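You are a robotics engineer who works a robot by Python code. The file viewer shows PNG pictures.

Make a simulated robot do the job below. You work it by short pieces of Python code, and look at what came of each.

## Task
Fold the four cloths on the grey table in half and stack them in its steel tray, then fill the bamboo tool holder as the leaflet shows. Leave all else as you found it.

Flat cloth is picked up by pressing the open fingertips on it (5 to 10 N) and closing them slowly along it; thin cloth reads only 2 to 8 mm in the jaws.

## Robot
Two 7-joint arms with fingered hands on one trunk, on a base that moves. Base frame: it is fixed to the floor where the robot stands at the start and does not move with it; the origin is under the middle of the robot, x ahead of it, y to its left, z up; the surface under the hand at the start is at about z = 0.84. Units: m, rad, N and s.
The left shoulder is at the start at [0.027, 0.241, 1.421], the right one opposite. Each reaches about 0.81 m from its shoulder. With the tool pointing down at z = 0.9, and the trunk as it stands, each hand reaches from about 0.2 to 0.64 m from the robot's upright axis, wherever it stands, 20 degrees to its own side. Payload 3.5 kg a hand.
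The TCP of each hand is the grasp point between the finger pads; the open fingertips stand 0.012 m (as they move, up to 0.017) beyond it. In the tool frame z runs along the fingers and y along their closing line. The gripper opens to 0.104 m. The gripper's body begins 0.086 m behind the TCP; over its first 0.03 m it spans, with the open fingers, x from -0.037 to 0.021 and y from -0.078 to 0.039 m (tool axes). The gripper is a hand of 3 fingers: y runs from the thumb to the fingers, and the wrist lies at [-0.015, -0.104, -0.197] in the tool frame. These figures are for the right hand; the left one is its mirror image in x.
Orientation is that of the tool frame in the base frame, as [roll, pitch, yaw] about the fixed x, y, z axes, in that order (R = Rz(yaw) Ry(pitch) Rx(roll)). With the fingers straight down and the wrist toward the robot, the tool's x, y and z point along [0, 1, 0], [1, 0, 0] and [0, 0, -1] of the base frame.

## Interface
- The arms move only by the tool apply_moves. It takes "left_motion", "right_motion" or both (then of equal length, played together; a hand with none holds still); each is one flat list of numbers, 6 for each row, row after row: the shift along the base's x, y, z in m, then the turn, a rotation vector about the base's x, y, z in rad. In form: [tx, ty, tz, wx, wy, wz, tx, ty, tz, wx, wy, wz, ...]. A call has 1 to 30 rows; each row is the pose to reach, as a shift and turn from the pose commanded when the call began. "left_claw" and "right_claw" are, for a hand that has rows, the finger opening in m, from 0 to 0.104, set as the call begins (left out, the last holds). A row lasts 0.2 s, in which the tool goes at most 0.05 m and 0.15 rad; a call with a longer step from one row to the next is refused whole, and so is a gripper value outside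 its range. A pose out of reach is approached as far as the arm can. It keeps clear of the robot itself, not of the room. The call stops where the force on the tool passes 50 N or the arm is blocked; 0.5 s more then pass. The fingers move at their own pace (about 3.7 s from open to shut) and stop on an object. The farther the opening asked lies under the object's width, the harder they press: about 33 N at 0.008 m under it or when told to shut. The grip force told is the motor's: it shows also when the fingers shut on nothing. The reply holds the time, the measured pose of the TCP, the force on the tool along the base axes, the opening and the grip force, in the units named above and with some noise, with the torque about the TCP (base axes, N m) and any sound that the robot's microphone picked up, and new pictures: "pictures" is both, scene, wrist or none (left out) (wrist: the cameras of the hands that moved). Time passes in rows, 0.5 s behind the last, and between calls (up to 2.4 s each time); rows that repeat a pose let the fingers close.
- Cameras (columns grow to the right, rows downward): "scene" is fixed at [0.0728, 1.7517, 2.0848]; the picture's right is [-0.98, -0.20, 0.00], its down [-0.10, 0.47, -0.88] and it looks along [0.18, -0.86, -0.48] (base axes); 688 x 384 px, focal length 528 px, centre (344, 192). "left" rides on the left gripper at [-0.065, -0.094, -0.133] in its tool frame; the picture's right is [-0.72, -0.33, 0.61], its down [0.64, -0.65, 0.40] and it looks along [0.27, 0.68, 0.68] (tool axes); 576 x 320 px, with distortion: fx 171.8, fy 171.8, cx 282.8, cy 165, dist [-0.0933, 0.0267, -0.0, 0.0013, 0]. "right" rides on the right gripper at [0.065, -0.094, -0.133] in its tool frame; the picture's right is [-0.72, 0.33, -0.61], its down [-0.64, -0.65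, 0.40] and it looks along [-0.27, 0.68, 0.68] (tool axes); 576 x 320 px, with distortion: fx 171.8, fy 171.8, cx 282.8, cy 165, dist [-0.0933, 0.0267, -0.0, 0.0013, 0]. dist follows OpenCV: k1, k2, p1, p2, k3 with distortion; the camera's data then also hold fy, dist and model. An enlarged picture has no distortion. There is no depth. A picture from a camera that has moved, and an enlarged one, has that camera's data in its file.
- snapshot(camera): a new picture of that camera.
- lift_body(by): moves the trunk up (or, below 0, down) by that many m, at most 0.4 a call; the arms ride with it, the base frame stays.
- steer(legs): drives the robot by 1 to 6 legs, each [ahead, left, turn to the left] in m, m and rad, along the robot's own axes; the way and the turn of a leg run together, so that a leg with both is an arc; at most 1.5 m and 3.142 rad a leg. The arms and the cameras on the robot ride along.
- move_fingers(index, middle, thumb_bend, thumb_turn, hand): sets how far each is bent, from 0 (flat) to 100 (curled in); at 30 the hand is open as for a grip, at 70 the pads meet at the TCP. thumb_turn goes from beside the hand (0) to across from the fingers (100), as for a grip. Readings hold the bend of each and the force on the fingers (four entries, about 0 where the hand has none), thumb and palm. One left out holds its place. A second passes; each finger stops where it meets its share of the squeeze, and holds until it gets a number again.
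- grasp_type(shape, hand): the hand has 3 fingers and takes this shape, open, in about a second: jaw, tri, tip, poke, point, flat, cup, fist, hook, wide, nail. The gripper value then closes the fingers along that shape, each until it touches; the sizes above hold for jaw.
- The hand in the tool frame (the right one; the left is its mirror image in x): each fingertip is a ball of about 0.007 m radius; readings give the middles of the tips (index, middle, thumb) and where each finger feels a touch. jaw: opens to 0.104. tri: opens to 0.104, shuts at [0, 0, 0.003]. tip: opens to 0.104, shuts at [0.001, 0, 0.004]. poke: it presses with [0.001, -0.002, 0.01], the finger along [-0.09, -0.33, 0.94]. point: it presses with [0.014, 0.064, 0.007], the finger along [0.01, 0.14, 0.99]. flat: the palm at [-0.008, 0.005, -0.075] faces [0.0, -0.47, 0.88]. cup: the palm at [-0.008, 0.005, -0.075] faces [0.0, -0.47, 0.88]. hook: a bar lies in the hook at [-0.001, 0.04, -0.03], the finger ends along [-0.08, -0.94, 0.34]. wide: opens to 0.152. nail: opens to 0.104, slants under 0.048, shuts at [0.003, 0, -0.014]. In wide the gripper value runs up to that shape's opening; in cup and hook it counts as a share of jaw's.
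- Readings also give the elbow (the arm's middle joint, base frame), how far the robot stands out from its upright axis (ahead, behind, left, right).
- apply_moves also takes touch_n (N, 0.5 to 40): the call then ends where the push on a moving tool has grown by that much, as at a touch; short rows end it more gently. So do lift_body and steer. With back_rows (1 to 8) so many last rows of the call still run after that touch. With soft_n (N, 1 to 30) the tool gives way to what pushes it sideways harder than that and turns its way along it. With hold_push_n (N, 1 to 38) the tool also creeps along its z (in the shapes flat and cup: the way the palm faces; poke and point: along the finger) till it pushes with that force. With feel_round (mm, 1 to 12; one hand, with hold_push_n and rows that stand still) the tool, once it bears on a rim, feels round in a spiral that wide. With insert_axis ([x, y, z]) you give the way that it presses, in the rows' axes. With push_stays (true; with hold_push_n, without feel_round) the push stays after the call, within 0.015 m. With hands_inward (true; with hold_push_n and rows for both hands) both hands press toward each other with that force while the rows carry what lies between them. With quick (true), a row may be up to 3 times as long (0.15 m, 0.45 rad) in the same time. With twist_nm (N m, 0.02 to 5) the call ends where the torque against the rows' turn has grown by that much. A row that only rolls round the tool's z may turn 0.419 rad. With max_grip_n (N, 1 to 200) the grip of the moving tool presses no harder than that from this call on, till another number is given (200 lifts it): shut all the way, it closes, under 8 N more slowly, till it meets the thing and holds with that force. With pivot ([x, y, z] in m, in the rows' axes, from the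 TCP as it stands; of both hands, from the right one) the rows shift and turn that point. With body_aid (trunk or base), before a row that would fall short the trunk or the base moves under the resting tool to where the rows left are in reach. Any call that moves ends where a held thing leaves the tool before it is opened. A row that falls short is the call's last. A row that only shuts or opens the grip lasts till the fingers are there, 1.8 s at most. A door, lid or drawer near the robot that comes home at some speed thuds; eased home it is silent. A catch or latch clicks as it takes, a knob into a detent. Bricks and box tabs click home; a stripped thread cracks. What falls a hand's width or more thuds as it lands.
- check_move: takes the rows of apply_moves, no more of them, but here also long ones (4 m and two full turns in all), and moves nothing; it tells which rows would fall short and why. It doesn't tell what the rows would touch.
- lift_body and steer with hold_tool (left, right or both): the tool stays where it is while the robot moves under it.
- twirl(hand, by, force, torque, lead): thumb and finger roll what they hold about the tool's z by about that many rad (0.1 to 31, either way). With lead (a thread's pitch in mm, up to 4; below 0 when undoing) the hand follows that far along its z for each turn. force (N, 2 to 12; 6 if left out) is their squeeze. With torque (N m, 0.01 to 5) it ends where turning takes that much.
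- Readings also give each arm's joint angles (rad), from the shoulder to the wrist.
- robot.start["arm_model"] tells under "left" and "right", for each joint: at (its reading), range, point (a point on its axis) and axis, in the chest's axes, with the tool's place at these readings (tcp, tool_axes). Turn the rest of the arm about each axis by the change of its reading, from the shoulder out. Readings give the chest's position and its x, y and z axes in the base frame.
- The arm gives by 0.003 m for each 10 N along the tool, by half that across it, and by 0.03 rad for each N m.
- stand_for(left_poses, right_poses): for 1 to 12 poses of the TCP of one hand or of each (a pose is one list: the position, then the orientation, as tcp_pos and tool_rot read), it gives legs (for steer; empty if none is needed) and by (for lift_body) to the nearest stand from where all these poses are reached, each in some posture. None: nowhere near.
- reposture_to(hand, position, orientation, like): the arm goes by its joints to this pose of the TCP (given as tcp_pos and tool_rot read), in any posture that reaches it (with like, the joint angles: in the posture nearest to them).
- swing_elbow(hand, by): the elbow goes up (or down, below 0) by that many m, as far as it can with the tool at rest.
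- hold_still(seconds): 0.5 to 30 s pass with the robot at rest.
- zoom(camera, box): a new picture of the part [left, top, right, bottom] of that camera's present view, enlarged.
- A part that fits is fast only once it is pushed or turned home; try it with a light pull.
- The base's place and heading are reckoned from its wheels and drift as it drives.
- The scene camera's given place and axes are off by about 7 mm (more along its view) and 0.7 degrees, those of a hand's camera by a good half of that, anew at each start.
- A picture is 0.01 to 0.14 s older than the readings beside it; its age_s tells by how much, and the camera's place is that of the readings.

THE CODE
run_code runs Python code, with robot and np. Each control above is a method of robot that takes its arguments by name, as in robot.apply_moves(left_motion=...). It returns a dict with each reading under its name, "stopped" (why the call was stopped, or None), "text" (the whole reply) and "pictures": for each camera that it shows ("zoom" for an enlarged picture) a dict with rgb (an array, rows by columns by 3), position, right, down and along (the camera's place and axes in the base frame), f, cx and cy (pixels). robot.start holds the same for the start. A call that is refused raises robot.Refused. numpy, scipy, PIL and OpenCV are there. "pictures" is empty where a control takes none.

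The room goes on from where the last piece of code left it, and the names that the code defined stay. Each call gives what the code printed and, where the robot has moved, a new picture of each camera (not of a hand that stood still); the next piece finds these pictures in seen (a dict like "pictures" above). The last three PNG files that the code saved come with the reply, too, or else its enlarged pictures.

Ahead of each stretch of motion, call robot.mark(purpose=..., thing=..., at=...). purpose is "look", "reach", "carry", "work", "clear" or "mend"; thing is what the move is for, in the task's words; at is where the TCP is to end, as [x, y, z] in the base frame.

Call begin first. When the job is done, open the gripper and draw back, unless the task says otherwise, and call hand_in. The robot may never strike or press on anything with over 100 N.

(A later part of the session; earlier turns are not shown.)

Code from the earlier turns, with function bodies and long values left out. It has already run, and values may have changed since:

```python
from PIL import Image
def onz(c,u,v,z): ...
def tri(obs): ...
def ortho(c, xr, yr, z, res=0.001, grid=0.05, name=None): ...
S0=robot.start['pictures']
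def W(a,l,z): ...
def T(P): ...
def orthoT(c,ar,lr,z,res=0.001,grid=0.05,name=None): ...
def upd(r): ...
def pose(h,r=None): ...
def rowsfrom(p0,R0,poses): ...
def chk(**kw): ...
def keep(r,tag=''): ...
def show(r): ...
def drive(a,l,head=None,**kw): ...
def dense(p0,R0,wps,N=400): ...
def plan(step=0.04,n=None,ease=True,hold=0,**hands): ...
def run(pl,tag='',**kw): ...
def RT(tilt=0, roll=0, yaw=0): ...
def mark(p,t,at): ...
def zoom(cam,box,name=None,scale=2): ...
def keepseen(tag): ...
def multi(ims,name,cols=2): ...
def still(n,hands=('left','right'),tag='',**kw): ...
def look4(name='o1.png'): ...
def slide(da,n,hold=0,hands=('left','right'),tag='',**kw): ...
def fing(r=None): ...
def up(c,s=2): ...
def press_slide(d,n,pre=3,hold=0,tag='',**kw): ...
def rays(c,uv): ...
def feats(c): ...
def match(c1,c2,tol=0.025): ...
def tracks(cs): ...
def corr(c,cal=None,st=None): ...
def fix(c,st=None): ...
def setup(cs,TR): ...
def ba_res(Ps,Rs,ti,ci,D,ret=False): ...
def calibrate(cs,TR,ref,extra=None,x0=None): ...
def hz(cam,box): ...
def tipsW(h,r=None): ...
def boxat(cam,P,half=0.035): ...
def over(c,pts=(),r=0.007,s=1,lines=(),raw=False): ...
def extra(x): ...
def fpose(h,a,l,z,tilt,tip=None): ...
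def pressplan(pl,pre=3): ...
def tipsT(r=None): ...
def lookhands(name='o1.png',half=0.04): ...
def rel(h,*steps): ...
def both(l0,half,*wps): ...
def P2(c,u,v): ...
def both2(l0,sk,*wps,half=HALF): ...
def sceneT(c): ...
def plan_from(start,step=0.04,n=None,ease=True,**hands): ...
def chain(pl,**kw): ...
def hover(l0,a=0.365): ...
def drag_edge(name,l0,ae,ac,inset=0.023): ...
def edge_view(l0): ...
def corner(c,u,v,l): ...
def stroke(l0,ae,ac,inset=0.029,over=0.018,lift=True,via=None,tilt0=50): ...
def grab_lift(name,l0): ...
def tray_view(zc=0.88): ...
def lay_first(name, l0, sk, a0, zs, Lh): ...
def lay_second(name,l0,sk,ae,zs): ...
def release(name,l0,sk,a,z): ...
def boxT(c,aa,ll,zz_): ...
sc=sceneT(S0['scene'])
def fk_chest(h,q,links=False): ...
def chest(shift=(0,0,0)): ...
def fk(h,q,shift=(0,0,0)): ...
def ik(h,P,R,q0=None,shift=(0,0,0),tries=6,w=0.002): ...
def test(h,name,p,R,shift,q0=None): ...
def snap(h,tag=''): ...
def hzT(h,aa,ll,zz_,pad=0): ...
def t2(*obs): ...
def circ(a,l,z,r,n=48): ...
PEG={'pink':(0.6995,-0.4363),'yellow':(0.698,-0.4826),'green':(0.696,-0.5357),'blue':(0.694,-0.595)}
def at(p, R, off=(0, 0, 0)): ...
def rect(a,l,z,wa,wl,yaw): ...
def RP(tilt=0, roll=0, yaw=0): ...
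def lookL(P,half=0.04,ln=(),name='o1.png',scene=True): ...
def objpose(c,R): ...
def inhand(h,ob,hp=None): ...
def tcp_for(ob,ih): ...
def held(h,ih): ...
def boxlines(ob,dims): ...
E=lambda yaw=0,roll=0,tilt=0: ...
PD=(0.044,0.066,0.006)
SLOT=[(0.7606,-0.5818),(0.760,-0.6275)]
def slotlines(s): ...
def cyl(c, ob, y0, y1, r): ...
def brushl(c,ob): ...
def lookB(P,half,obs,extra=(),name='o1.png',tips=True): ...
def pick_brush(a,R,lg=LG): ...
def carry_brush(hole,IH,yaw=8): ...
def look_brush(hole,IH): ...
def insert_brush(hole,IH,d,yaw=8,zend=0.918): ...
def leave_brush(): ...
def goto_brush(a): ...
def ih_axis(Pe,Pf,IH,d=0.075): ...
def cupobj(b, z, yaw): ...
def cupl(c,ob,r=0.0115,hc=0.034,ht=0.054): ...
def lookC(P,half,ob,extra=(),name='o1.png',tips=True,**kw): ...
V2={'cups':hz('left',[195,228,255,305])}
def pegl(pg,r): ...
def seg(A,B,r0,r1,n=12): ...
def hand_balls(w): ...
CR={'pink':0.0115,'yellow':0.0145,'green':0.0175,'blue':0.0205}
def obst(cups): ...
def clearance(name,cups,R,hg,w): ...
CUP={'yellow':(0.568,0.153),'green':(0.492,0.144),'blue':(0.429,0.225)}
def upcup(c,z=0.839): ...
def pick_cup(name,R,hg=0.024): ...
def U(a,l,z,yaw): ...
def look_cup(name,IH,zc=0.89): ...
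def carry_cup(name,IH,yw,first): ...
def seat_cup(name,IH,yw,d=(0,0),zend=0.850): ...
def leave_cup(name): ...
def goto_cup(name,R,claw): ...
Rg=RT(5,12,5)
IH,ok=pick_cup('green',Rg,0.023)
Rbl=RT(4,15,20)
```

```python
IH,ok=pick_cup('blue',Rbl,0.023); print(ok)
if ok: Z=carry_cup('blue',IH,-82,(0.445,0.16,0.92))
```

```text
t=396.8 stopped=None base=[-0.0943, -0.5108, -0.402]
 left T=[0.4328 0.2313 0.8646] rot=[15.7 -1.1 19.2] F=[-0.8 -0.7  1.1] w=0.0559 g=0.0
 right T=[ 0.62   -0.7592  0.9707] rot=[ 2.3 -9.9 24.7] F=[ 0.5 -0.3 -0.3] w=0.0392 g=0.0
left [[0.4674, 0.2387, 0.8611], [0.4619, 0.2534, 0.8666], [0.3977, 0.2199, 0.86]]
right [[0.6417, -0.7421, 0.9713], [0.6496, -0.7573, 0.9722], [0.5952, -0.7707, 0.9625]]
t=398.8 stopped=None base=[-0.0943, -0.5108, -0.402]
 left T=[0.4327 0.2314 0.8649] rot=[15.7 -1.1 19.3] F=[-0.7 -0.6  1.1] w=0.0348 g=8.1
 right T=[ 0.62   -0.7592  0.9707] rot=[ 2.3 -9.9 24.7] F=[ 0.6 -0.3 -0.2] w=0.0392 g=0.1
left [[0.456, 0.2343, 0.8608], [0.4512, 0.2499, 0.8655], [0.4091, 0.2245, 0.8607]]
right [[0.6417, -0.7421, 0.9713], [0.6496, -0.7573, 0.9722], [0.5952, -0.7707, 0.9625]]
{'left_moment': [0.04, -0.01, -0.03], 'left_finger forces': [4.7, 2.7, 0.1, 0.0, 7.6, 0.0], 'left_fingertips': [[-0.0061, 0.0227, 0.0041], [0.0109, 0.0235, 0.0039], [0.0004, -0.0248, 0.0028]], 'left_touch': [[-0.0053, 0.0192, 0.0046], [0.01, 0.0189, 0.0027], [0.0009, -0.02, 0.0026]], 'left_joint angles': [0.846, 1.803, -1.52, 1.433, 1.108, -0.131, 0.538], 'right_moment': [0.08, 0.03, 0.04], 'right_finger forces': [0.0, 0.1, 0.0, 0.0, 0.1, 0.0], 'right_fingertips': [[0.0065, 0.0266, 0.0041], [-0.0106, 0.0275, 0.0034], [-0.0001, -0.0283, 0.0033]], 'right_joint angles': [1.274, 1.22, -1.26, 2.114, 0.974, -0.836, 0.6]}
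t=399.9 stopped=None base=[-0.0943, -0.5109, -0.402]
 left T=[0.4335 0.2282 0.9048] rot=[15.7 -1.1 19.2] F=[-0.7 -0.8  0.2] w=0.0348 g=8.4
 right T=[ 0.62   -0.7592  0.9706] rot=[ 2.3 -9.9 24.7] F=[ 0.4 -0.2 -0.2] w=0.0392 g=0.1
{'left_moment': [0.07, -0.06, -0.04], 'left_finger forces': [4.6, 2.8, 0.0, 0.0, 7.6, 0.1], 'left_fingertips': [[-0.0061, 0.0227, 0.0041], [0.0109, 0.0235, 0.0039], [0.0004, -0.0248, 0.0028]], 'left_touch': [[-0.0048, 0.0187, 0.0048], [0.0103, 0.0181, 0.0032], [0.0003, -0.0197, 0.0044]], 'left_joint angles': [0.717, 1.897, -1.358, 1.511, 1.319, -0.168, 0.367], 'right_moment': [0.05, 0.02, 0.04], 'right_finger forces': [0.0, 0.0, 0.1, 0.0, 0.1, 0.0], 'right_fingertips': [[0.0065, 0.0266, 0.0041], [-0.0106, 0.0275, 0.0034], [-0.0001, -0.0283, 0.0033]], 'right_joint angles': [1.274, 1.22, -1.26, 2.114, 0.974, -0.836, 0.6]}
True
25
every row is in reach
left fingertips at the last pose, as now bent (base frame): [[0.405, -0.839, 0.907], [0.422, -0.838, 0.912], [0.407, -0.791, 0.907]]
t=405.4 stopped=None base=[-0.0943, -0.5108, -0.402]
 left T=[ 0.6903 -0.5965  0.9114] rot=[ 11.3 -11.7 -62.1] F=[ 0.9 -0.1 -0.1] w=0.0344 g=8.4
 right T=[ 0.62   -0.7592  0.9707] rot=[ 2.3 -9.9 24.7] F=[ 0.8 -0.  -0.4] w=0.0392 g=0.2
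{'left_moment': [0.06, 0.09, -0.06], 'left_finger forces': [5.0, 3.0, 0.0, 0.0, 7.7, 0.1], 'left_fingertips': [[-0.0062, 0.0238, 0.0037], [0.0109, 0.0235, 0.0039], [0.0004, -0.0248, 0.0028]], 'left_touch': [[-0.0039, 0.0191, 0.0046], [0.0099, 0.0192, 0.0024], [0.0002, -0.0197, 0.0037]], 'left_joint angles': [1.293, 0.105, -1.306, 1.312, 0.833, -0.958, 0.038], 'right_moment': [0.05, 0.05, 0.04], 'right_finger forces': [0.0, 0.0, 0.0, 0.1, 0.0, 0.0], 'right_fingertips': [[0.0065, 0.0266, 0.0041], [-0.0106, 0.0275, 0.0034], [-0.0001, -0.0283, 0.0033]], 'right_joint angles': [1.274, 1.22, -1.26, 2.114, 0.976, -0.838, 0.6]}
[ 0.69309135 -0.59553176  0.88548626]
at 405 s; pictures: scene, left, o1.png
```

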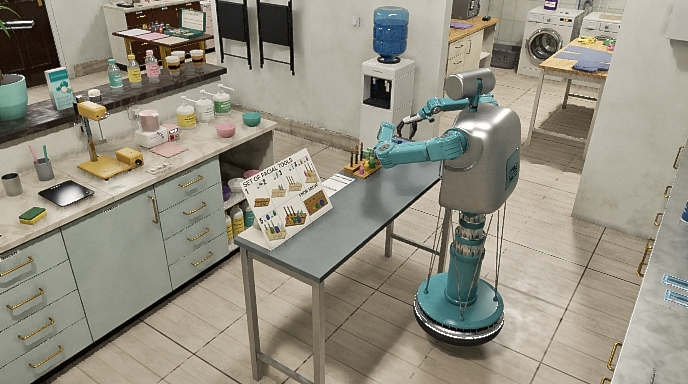

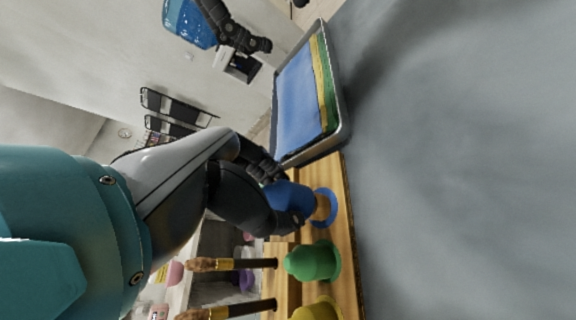

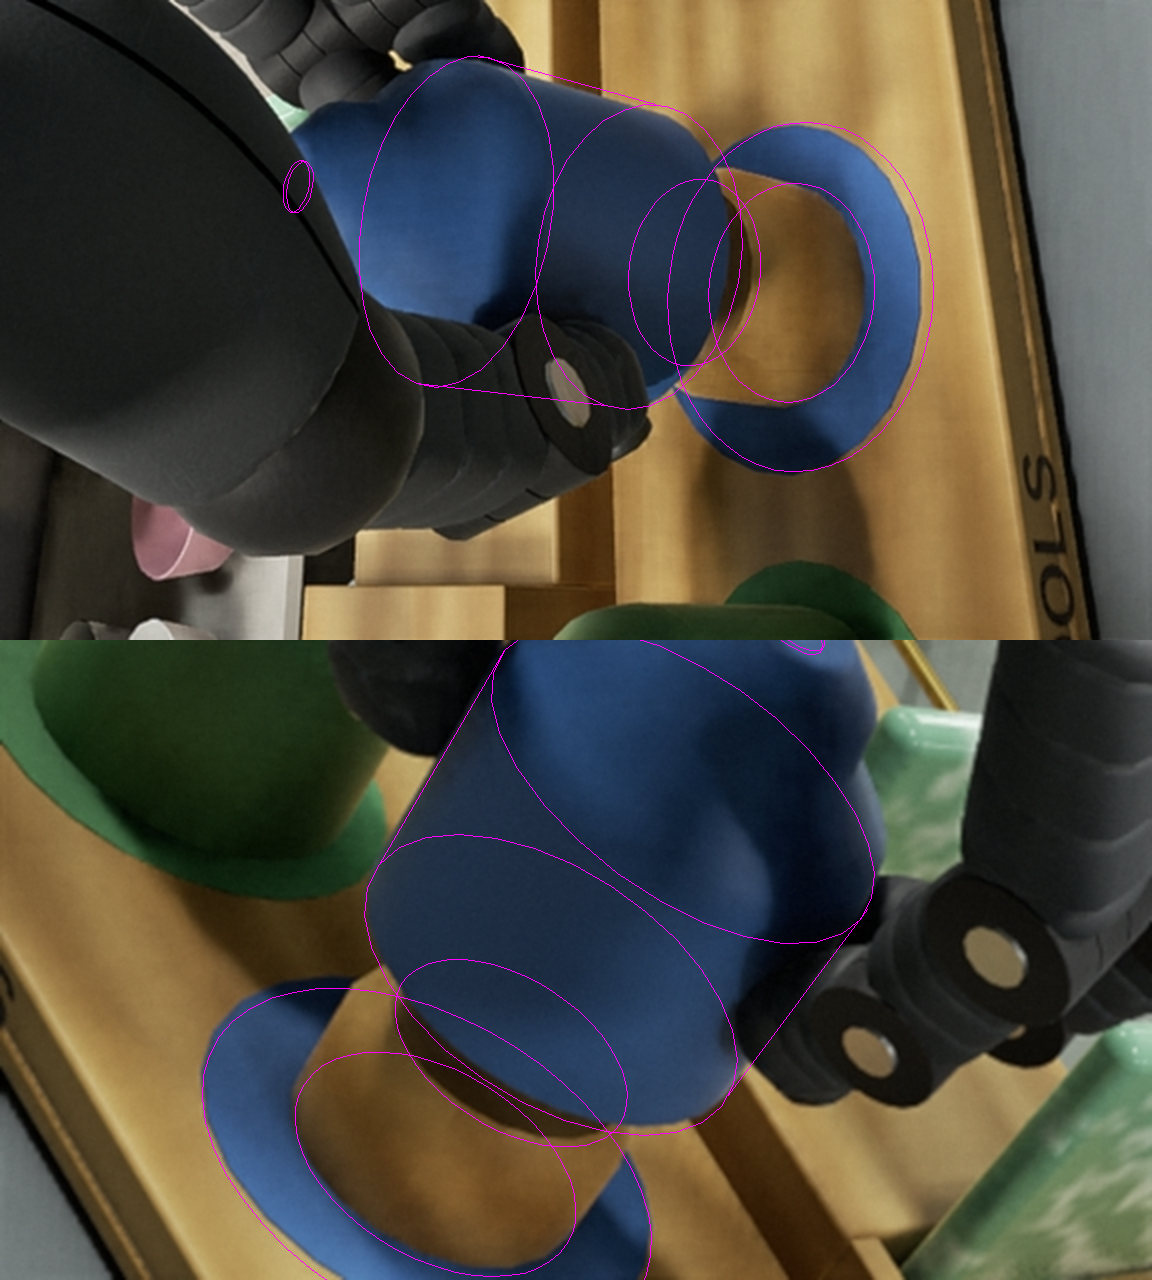

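```python
Z=seat_cup('blue',IH,-82,(-0.0002,-0.0003),zend=0.8505)
```

```text
t=407.6 stopped=stopped in row 6 (left hand): the force on the tool changed by as much as was asked; the commanded pose now lies on the row's line, as far along as the tool got base=[-0.0943, -0.5109, -0.402]
 left T=[ 0.6913 -0.5963  0.8789] rot=[ 11.9 -11.6 -62.1] F=[ 1.1 -0.1  1. ] w=0.0344 g=8.4
 right T=[ 0.6199 -0.7593  0.9706] rot=[ 2.3 -9.9 24.7] F=[ 0.7 -0.  -0.2] w=0.0392 g=0.1
{'left_moment': [0.05, 0.1, -0.07], 'left_finger forces': [5.1, 3.0, 0.0, 0.0, 7.7, 0.0], 'left_fingertips': [[-0.0059, 0.023, 0.0045], [0.011, 0.0236, 0.0024], [0.0004, -0.0248, 0.0028]], 'left_touch': [[-0.0044, 0.019, 0.004], [0.0098, 0.0191, 0.0024], [0.0011, -0.0204, 0.003]], 'left_joint angles': [1.244, 0.087, -1.328, 1.255, 0.792, -0.901, 0.023], 'right_moment': [0.05, 0.05, 0.05], 'right_finger forces': [0.1, 0.1, 0.0, 0.1, 0.0, 0.0], 'right_fingertips': [[0.0065, 0.0266, 0.0041], [-0.0106, 0.0275, 0.0034], [-0.0001, -0.0283, 0.0033]], 'right_joint angles': [1.274, 1.22, -1.26, 2.114, 0.976, -0.836, 0.6]}
[ 0.69416835 -0.59509003  0.85300542]
at 408 s; pictures: scene, left, o1.png
```

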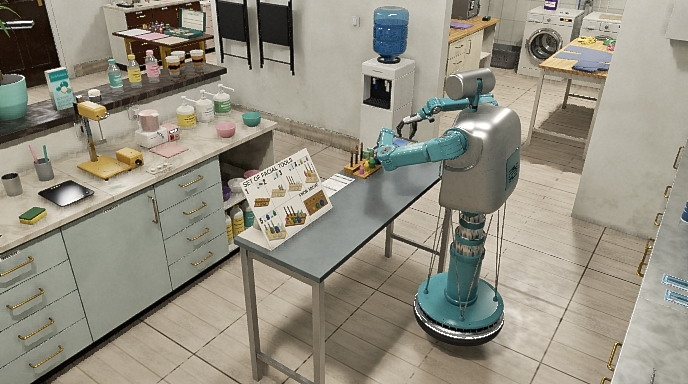

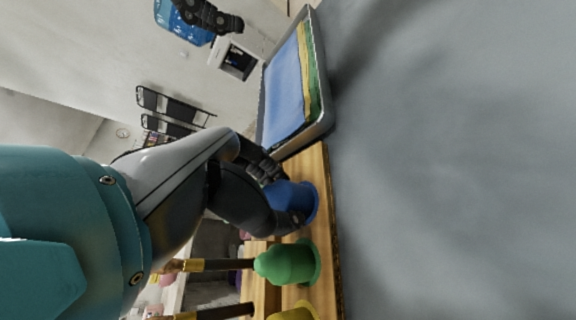

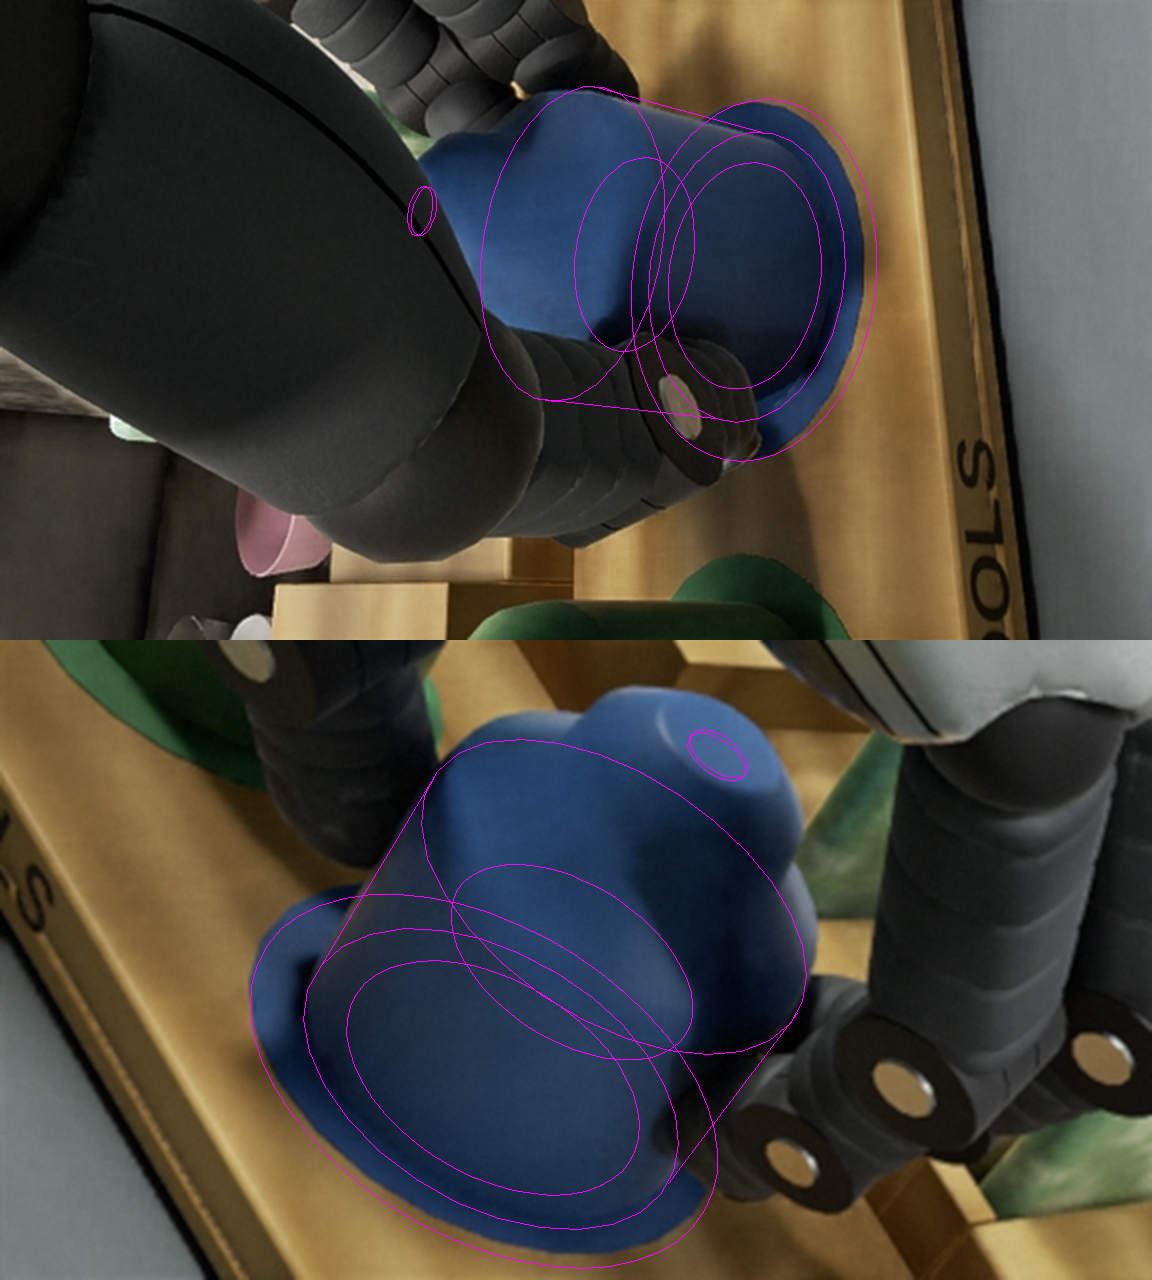

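```python
leave_cup('blue')
mark('clear','bamboo tool holder',W(0.54,-0.40,1.01))
pl=plan(step=0.035,left=[(W(0.645,-0.56,0.97),RT(6,10,-48)),(W(0.54,-0.40,1.01),RT(10,0,-10))],right=[(W(0.585,-0.76,0.99),RT(tilt=10,yaw=18)),(W(0.54,-0.76,1.01),RT(tilt=10,yaw=10))])
rr=chk(**pl)
r=run(pl,left_claw=0.09,right_claw=0.09,pictures='wrist')
F={h:hzT(h,(0.66,0.80),(-0.66,-0.41),(0.84,0.985)) for h in('left','right')}
multi([up(F[h],2) for h in F],'o1.png',cols=1)
zoom('scene',boxT(sc,(0.62,0.82),(-0.96,-0.36),(0.84,0.99)),'o2.png')
zt={h:hzT(h,(0.62,0.81),(-0.97,-0.66),(0.84,0.87)) for h in('left','right')}
multi([up(zt[h],2) for h in zt],'o3.png',cols=1)
```

```text
t=409.9 stopped=None base=[-0.0943, -0.5108, -0.402]
 left T=[ 0.6873 -0.5958  0.9289] rot=[ 11.9 -11.5 -62.1] F=[ 0.8 -0.4 -0.9] w=0.0474 g=0.0
 right T=[ 0.62   -0.7592  0.9706] rot=[ 2.3 -9.9 24.7] F=[ 1.  -0.2  0.1] w=0.0392 g=0.1
every row is in reach
left fingertips at the last pose, as now bent (base frame): [[0.367, -0.599, 1.011], [0.377, -0.584, 1.011], [0.318, -0.56, 1.001]]
right fingertips at the last pose, as now bent (base frame): [[0.235, -0.909, 1.011], [0.231, -0.926, 1.011], [0.18, -0.903, 1.002]]
t=412.8 stopped=None base=[-0.0943, -0.5109, -0.402]
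 left T=[ 0.5398 -0.4002  1.0099] rot=[ -0.8 -10.3 -10.1] F=[ 0.9 -0.4 -0.5] w=0.0903 g=0.0
 right T=[ 0.542  -0.7604  1.0099] rot=[  0.9 -10.    9.9] F=[ 0.4 -0.3 -0.9] w=0.0907 g=0.0
at 413 s; pictures: scene, right, left, o1.png, o2.png, o3.png
```

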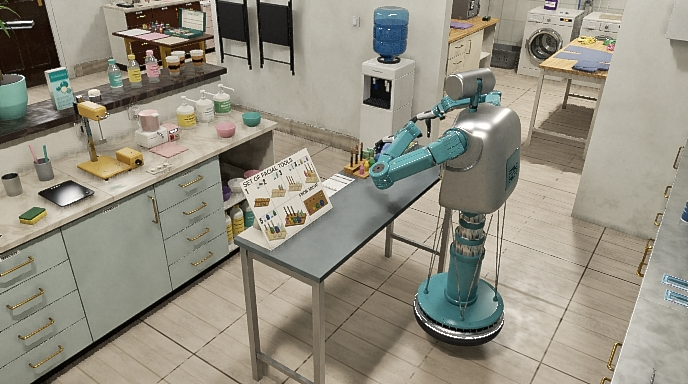

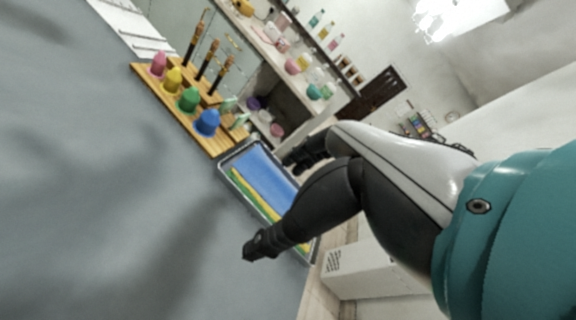

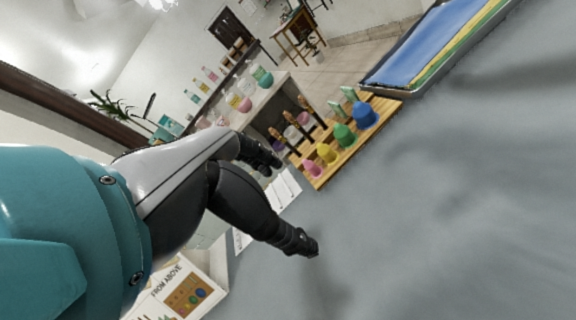

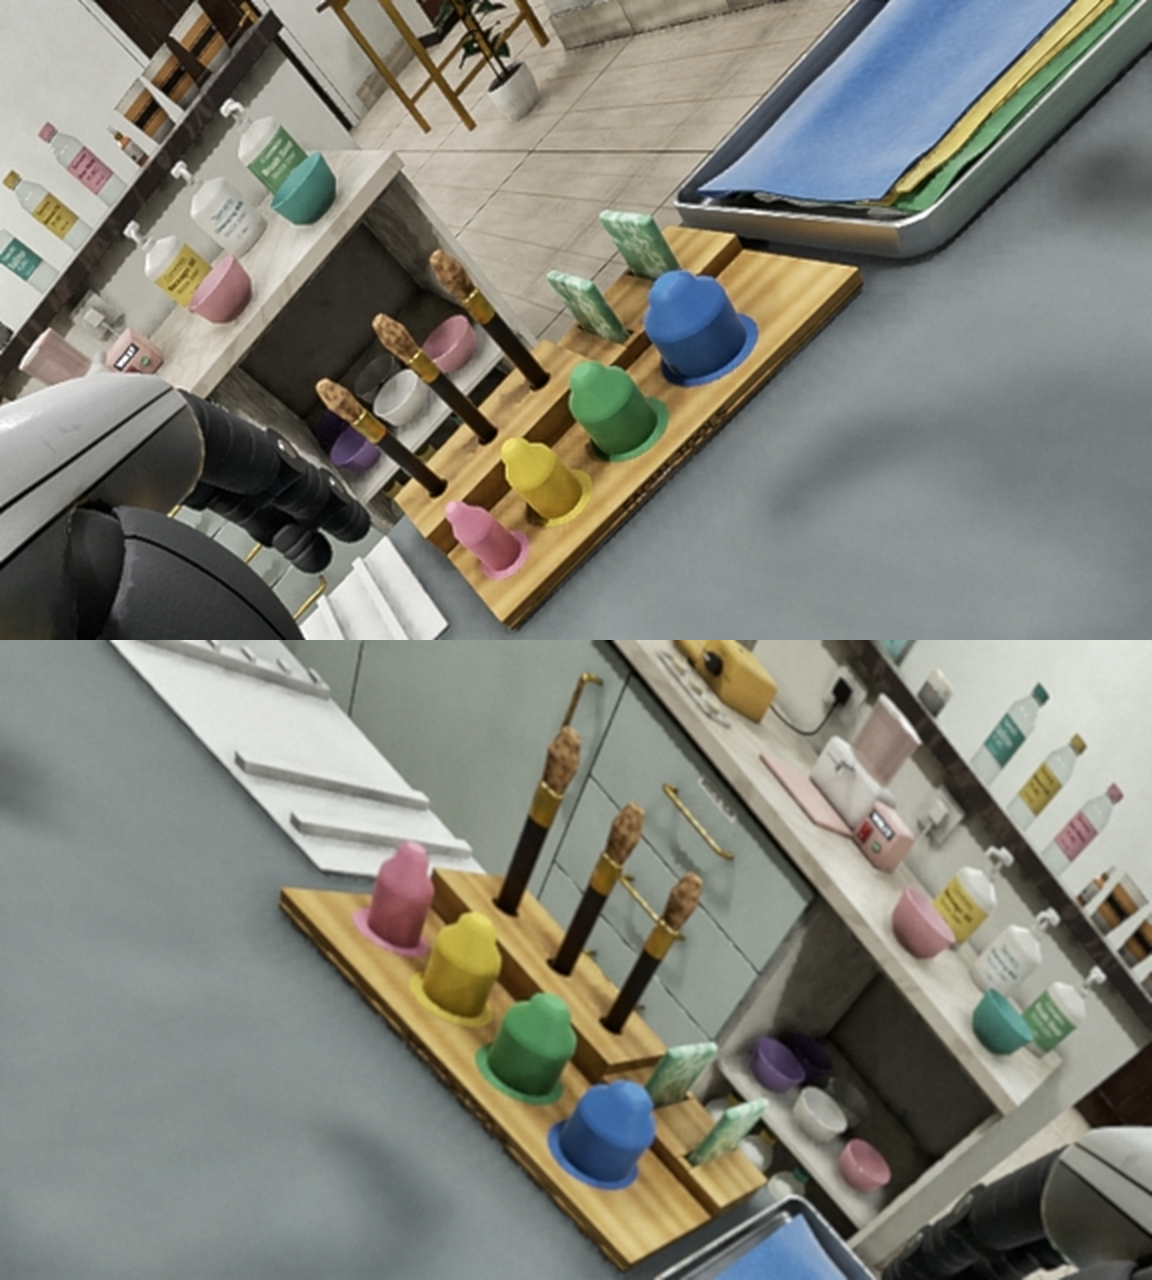

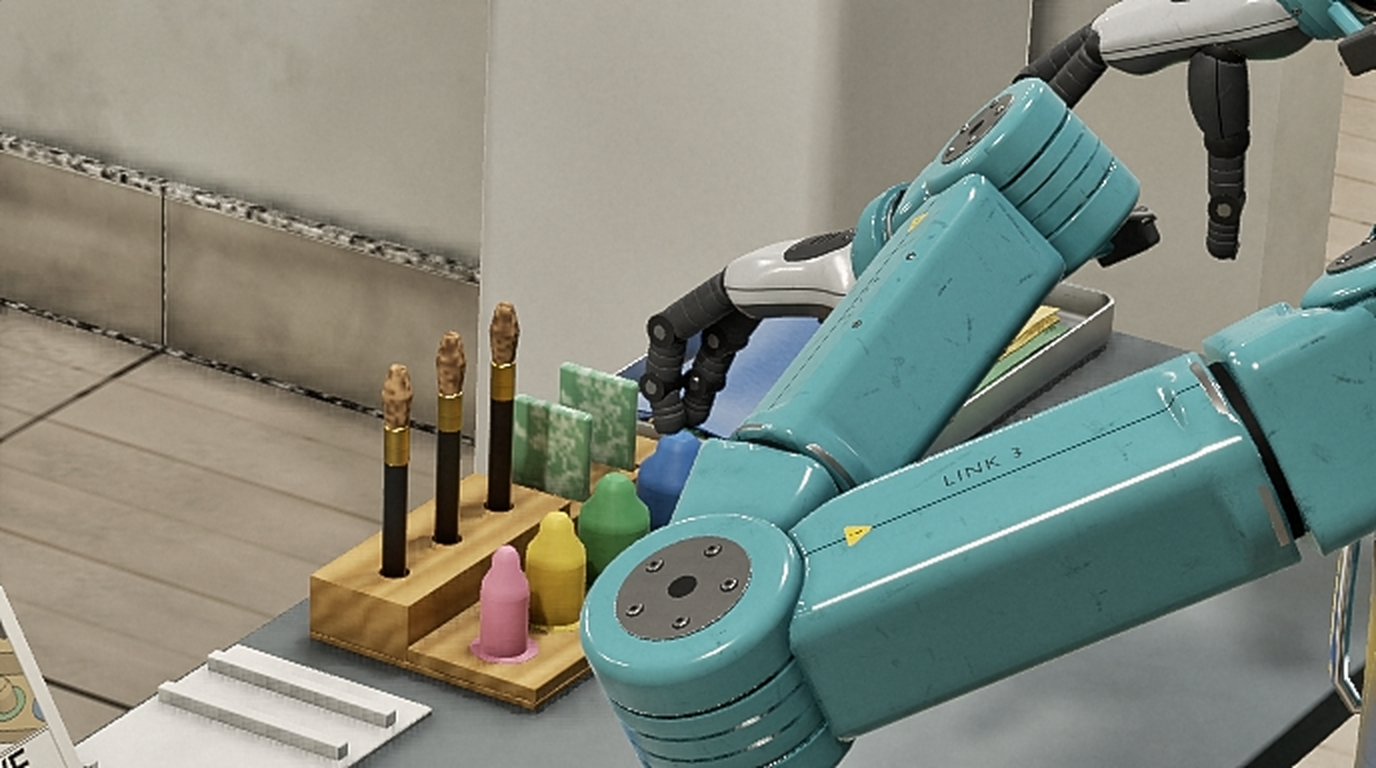

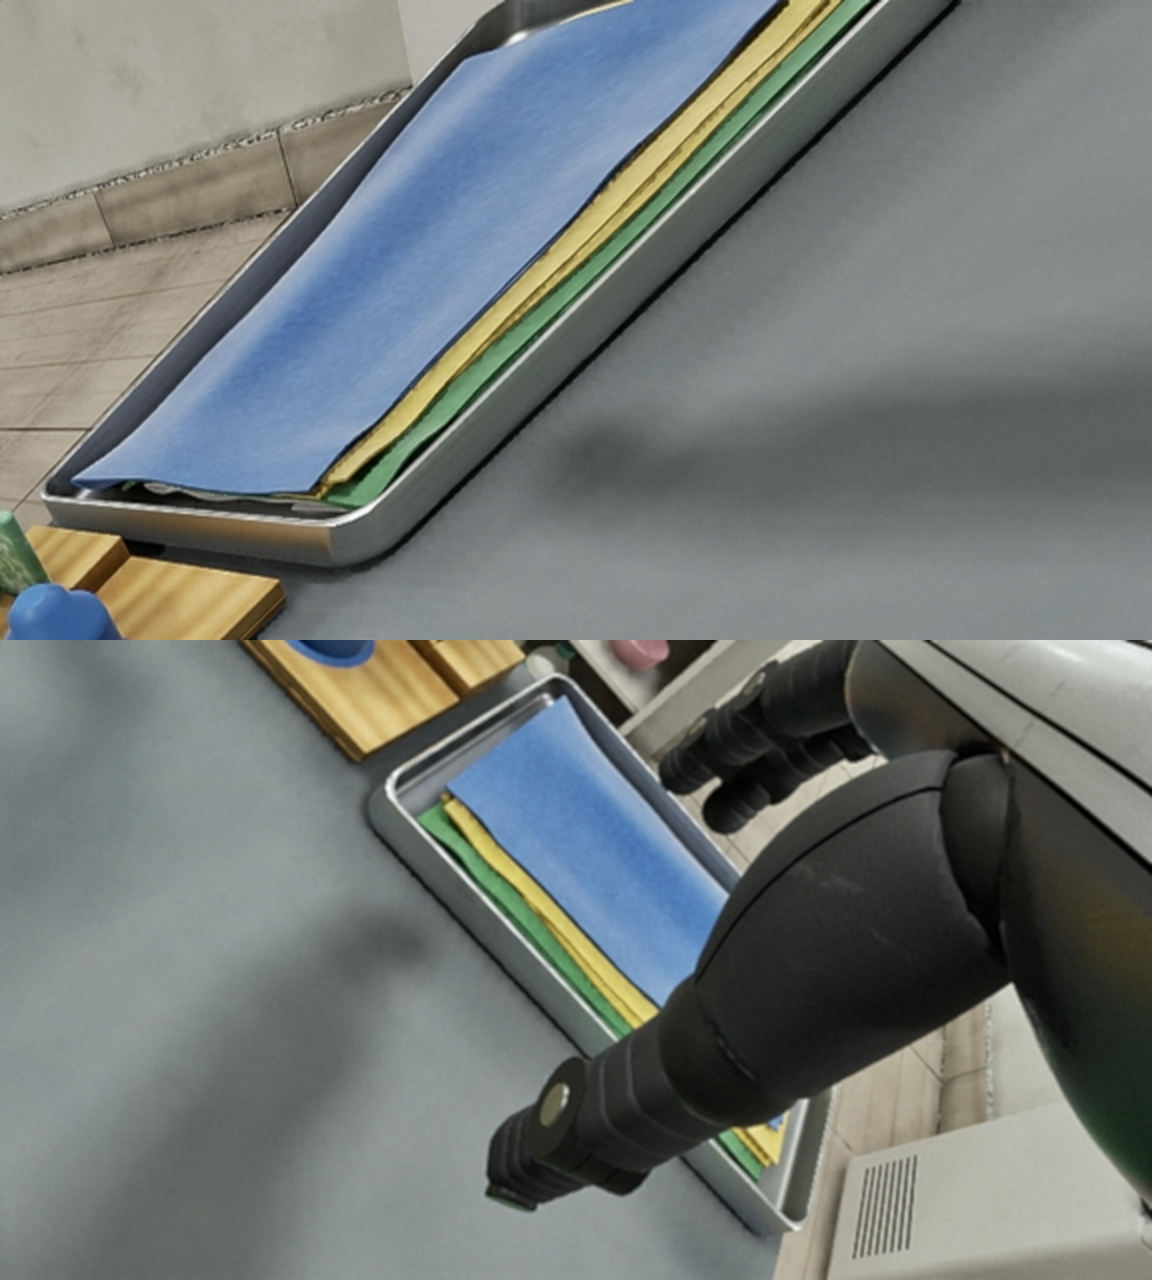

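```python
G={h:hzT(h,(0.675,0.79),(-0.64,-0.42),(0.85,0.915)) for h in('left','right')}
ims=[]
for h in G:
    ln=[]
    for k in PEG: ln+=cupl(G[h],U(*PEG[k],0.854,0),CR[k],0.031,0.053)
    for s_ in SLOT: ln+=boxlines(objpose((*s_,0.878),E(-1.8,-90)),PD)
    ims.append(over(G[h],lines=ln,s=2))
multi(ims,'o1.png',cols=1)
now=robot.snapshot(camera='scene')['pictures']['scene']
multi([Image.fromarray(S0['scene']['rgb']).resize((1032,576)),Image.fromarray(now['rgb']).resize((1032,576))],'o2.png',cols=1)
```

```text
at 413 s; pictures: o1.png, o2.png
```

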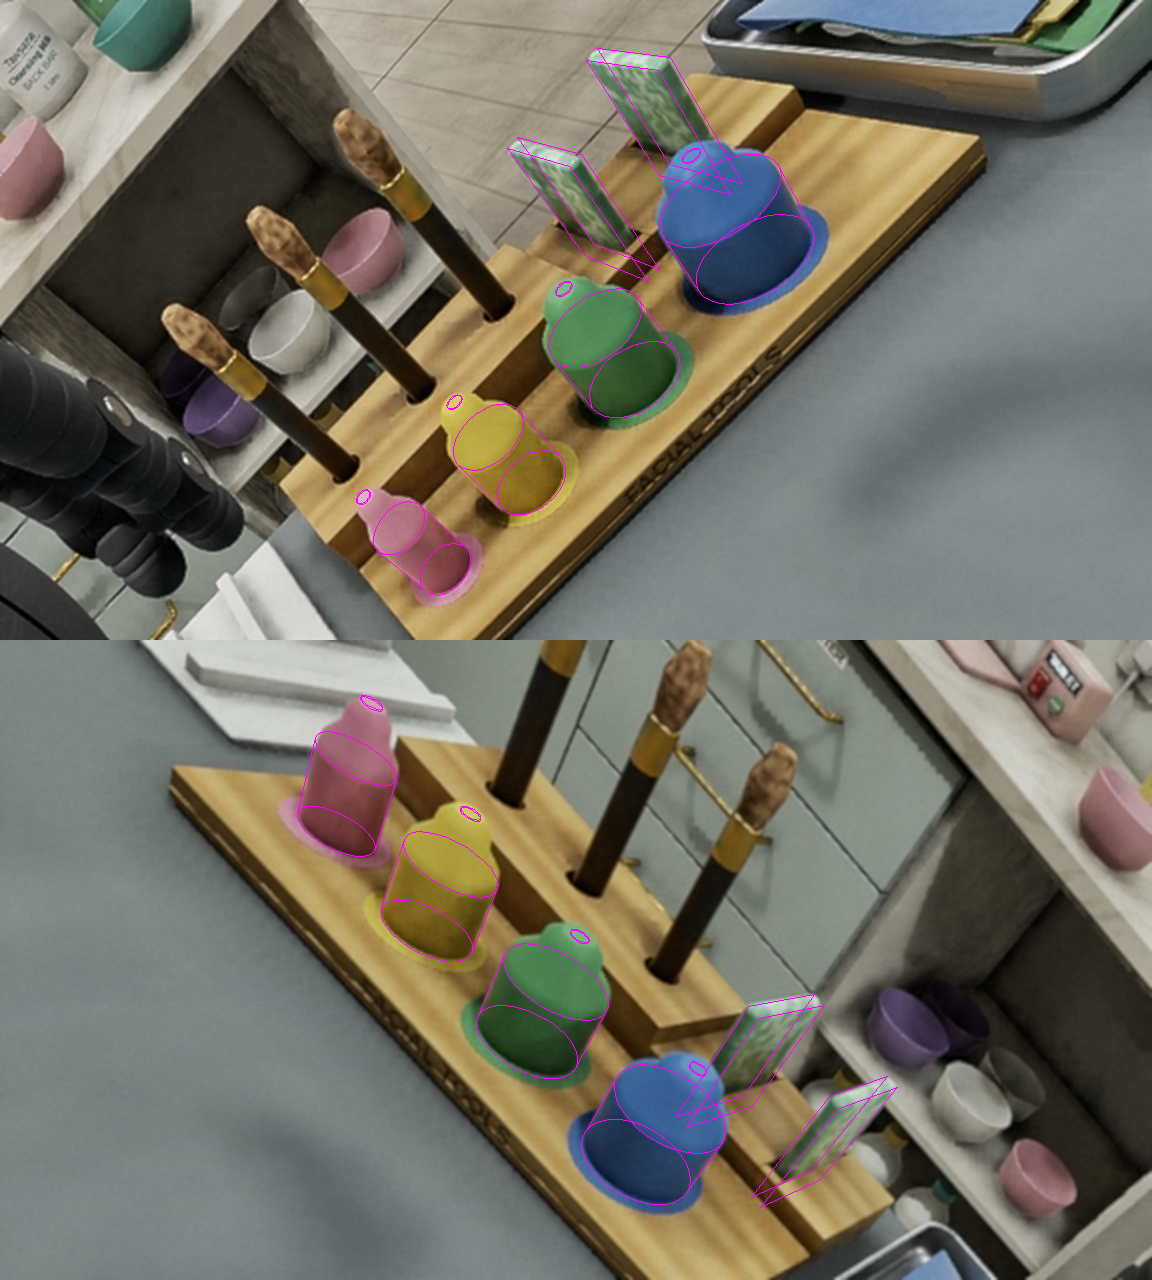

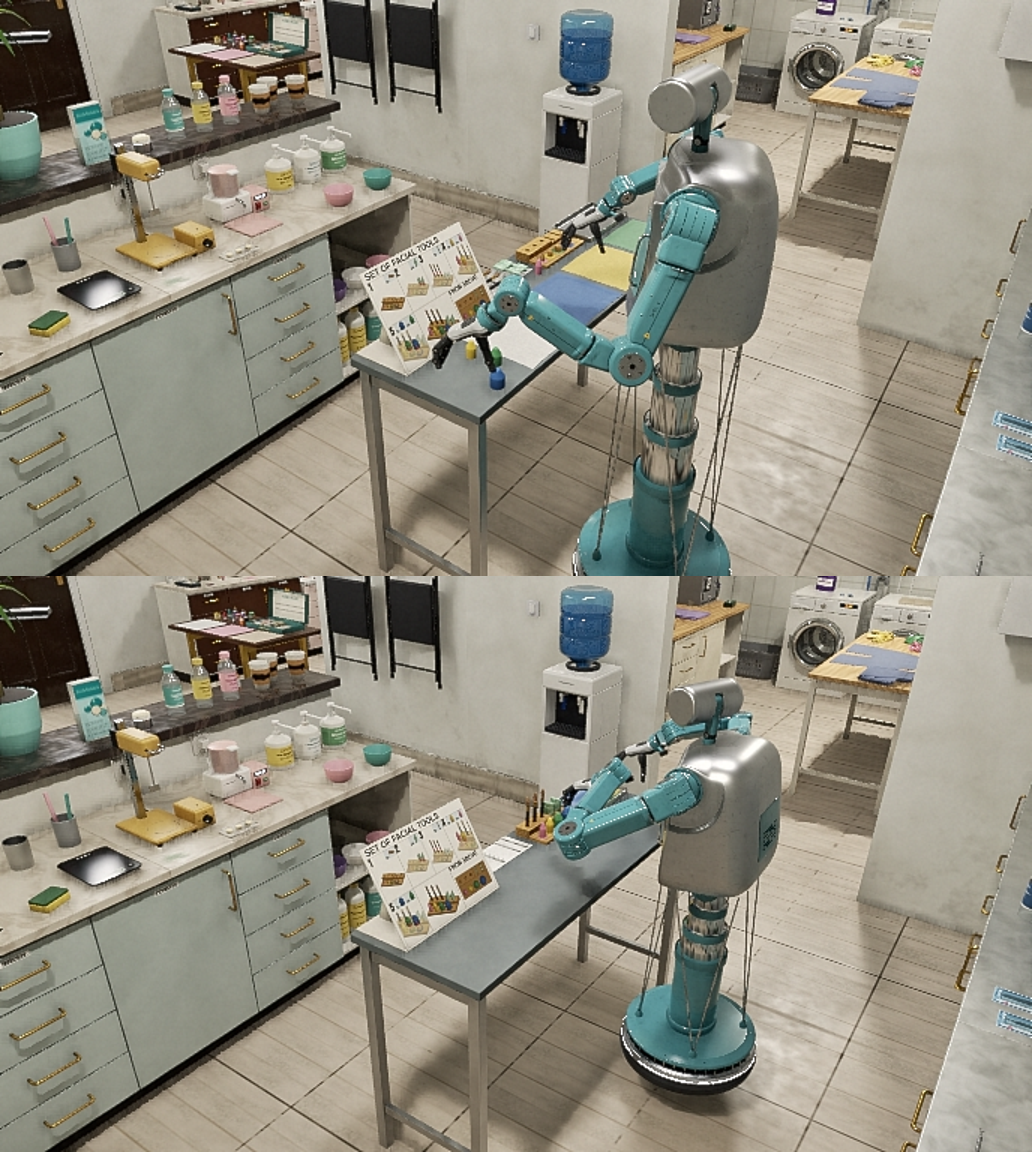

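Request:
hand_in()

```text
Handed in.
```

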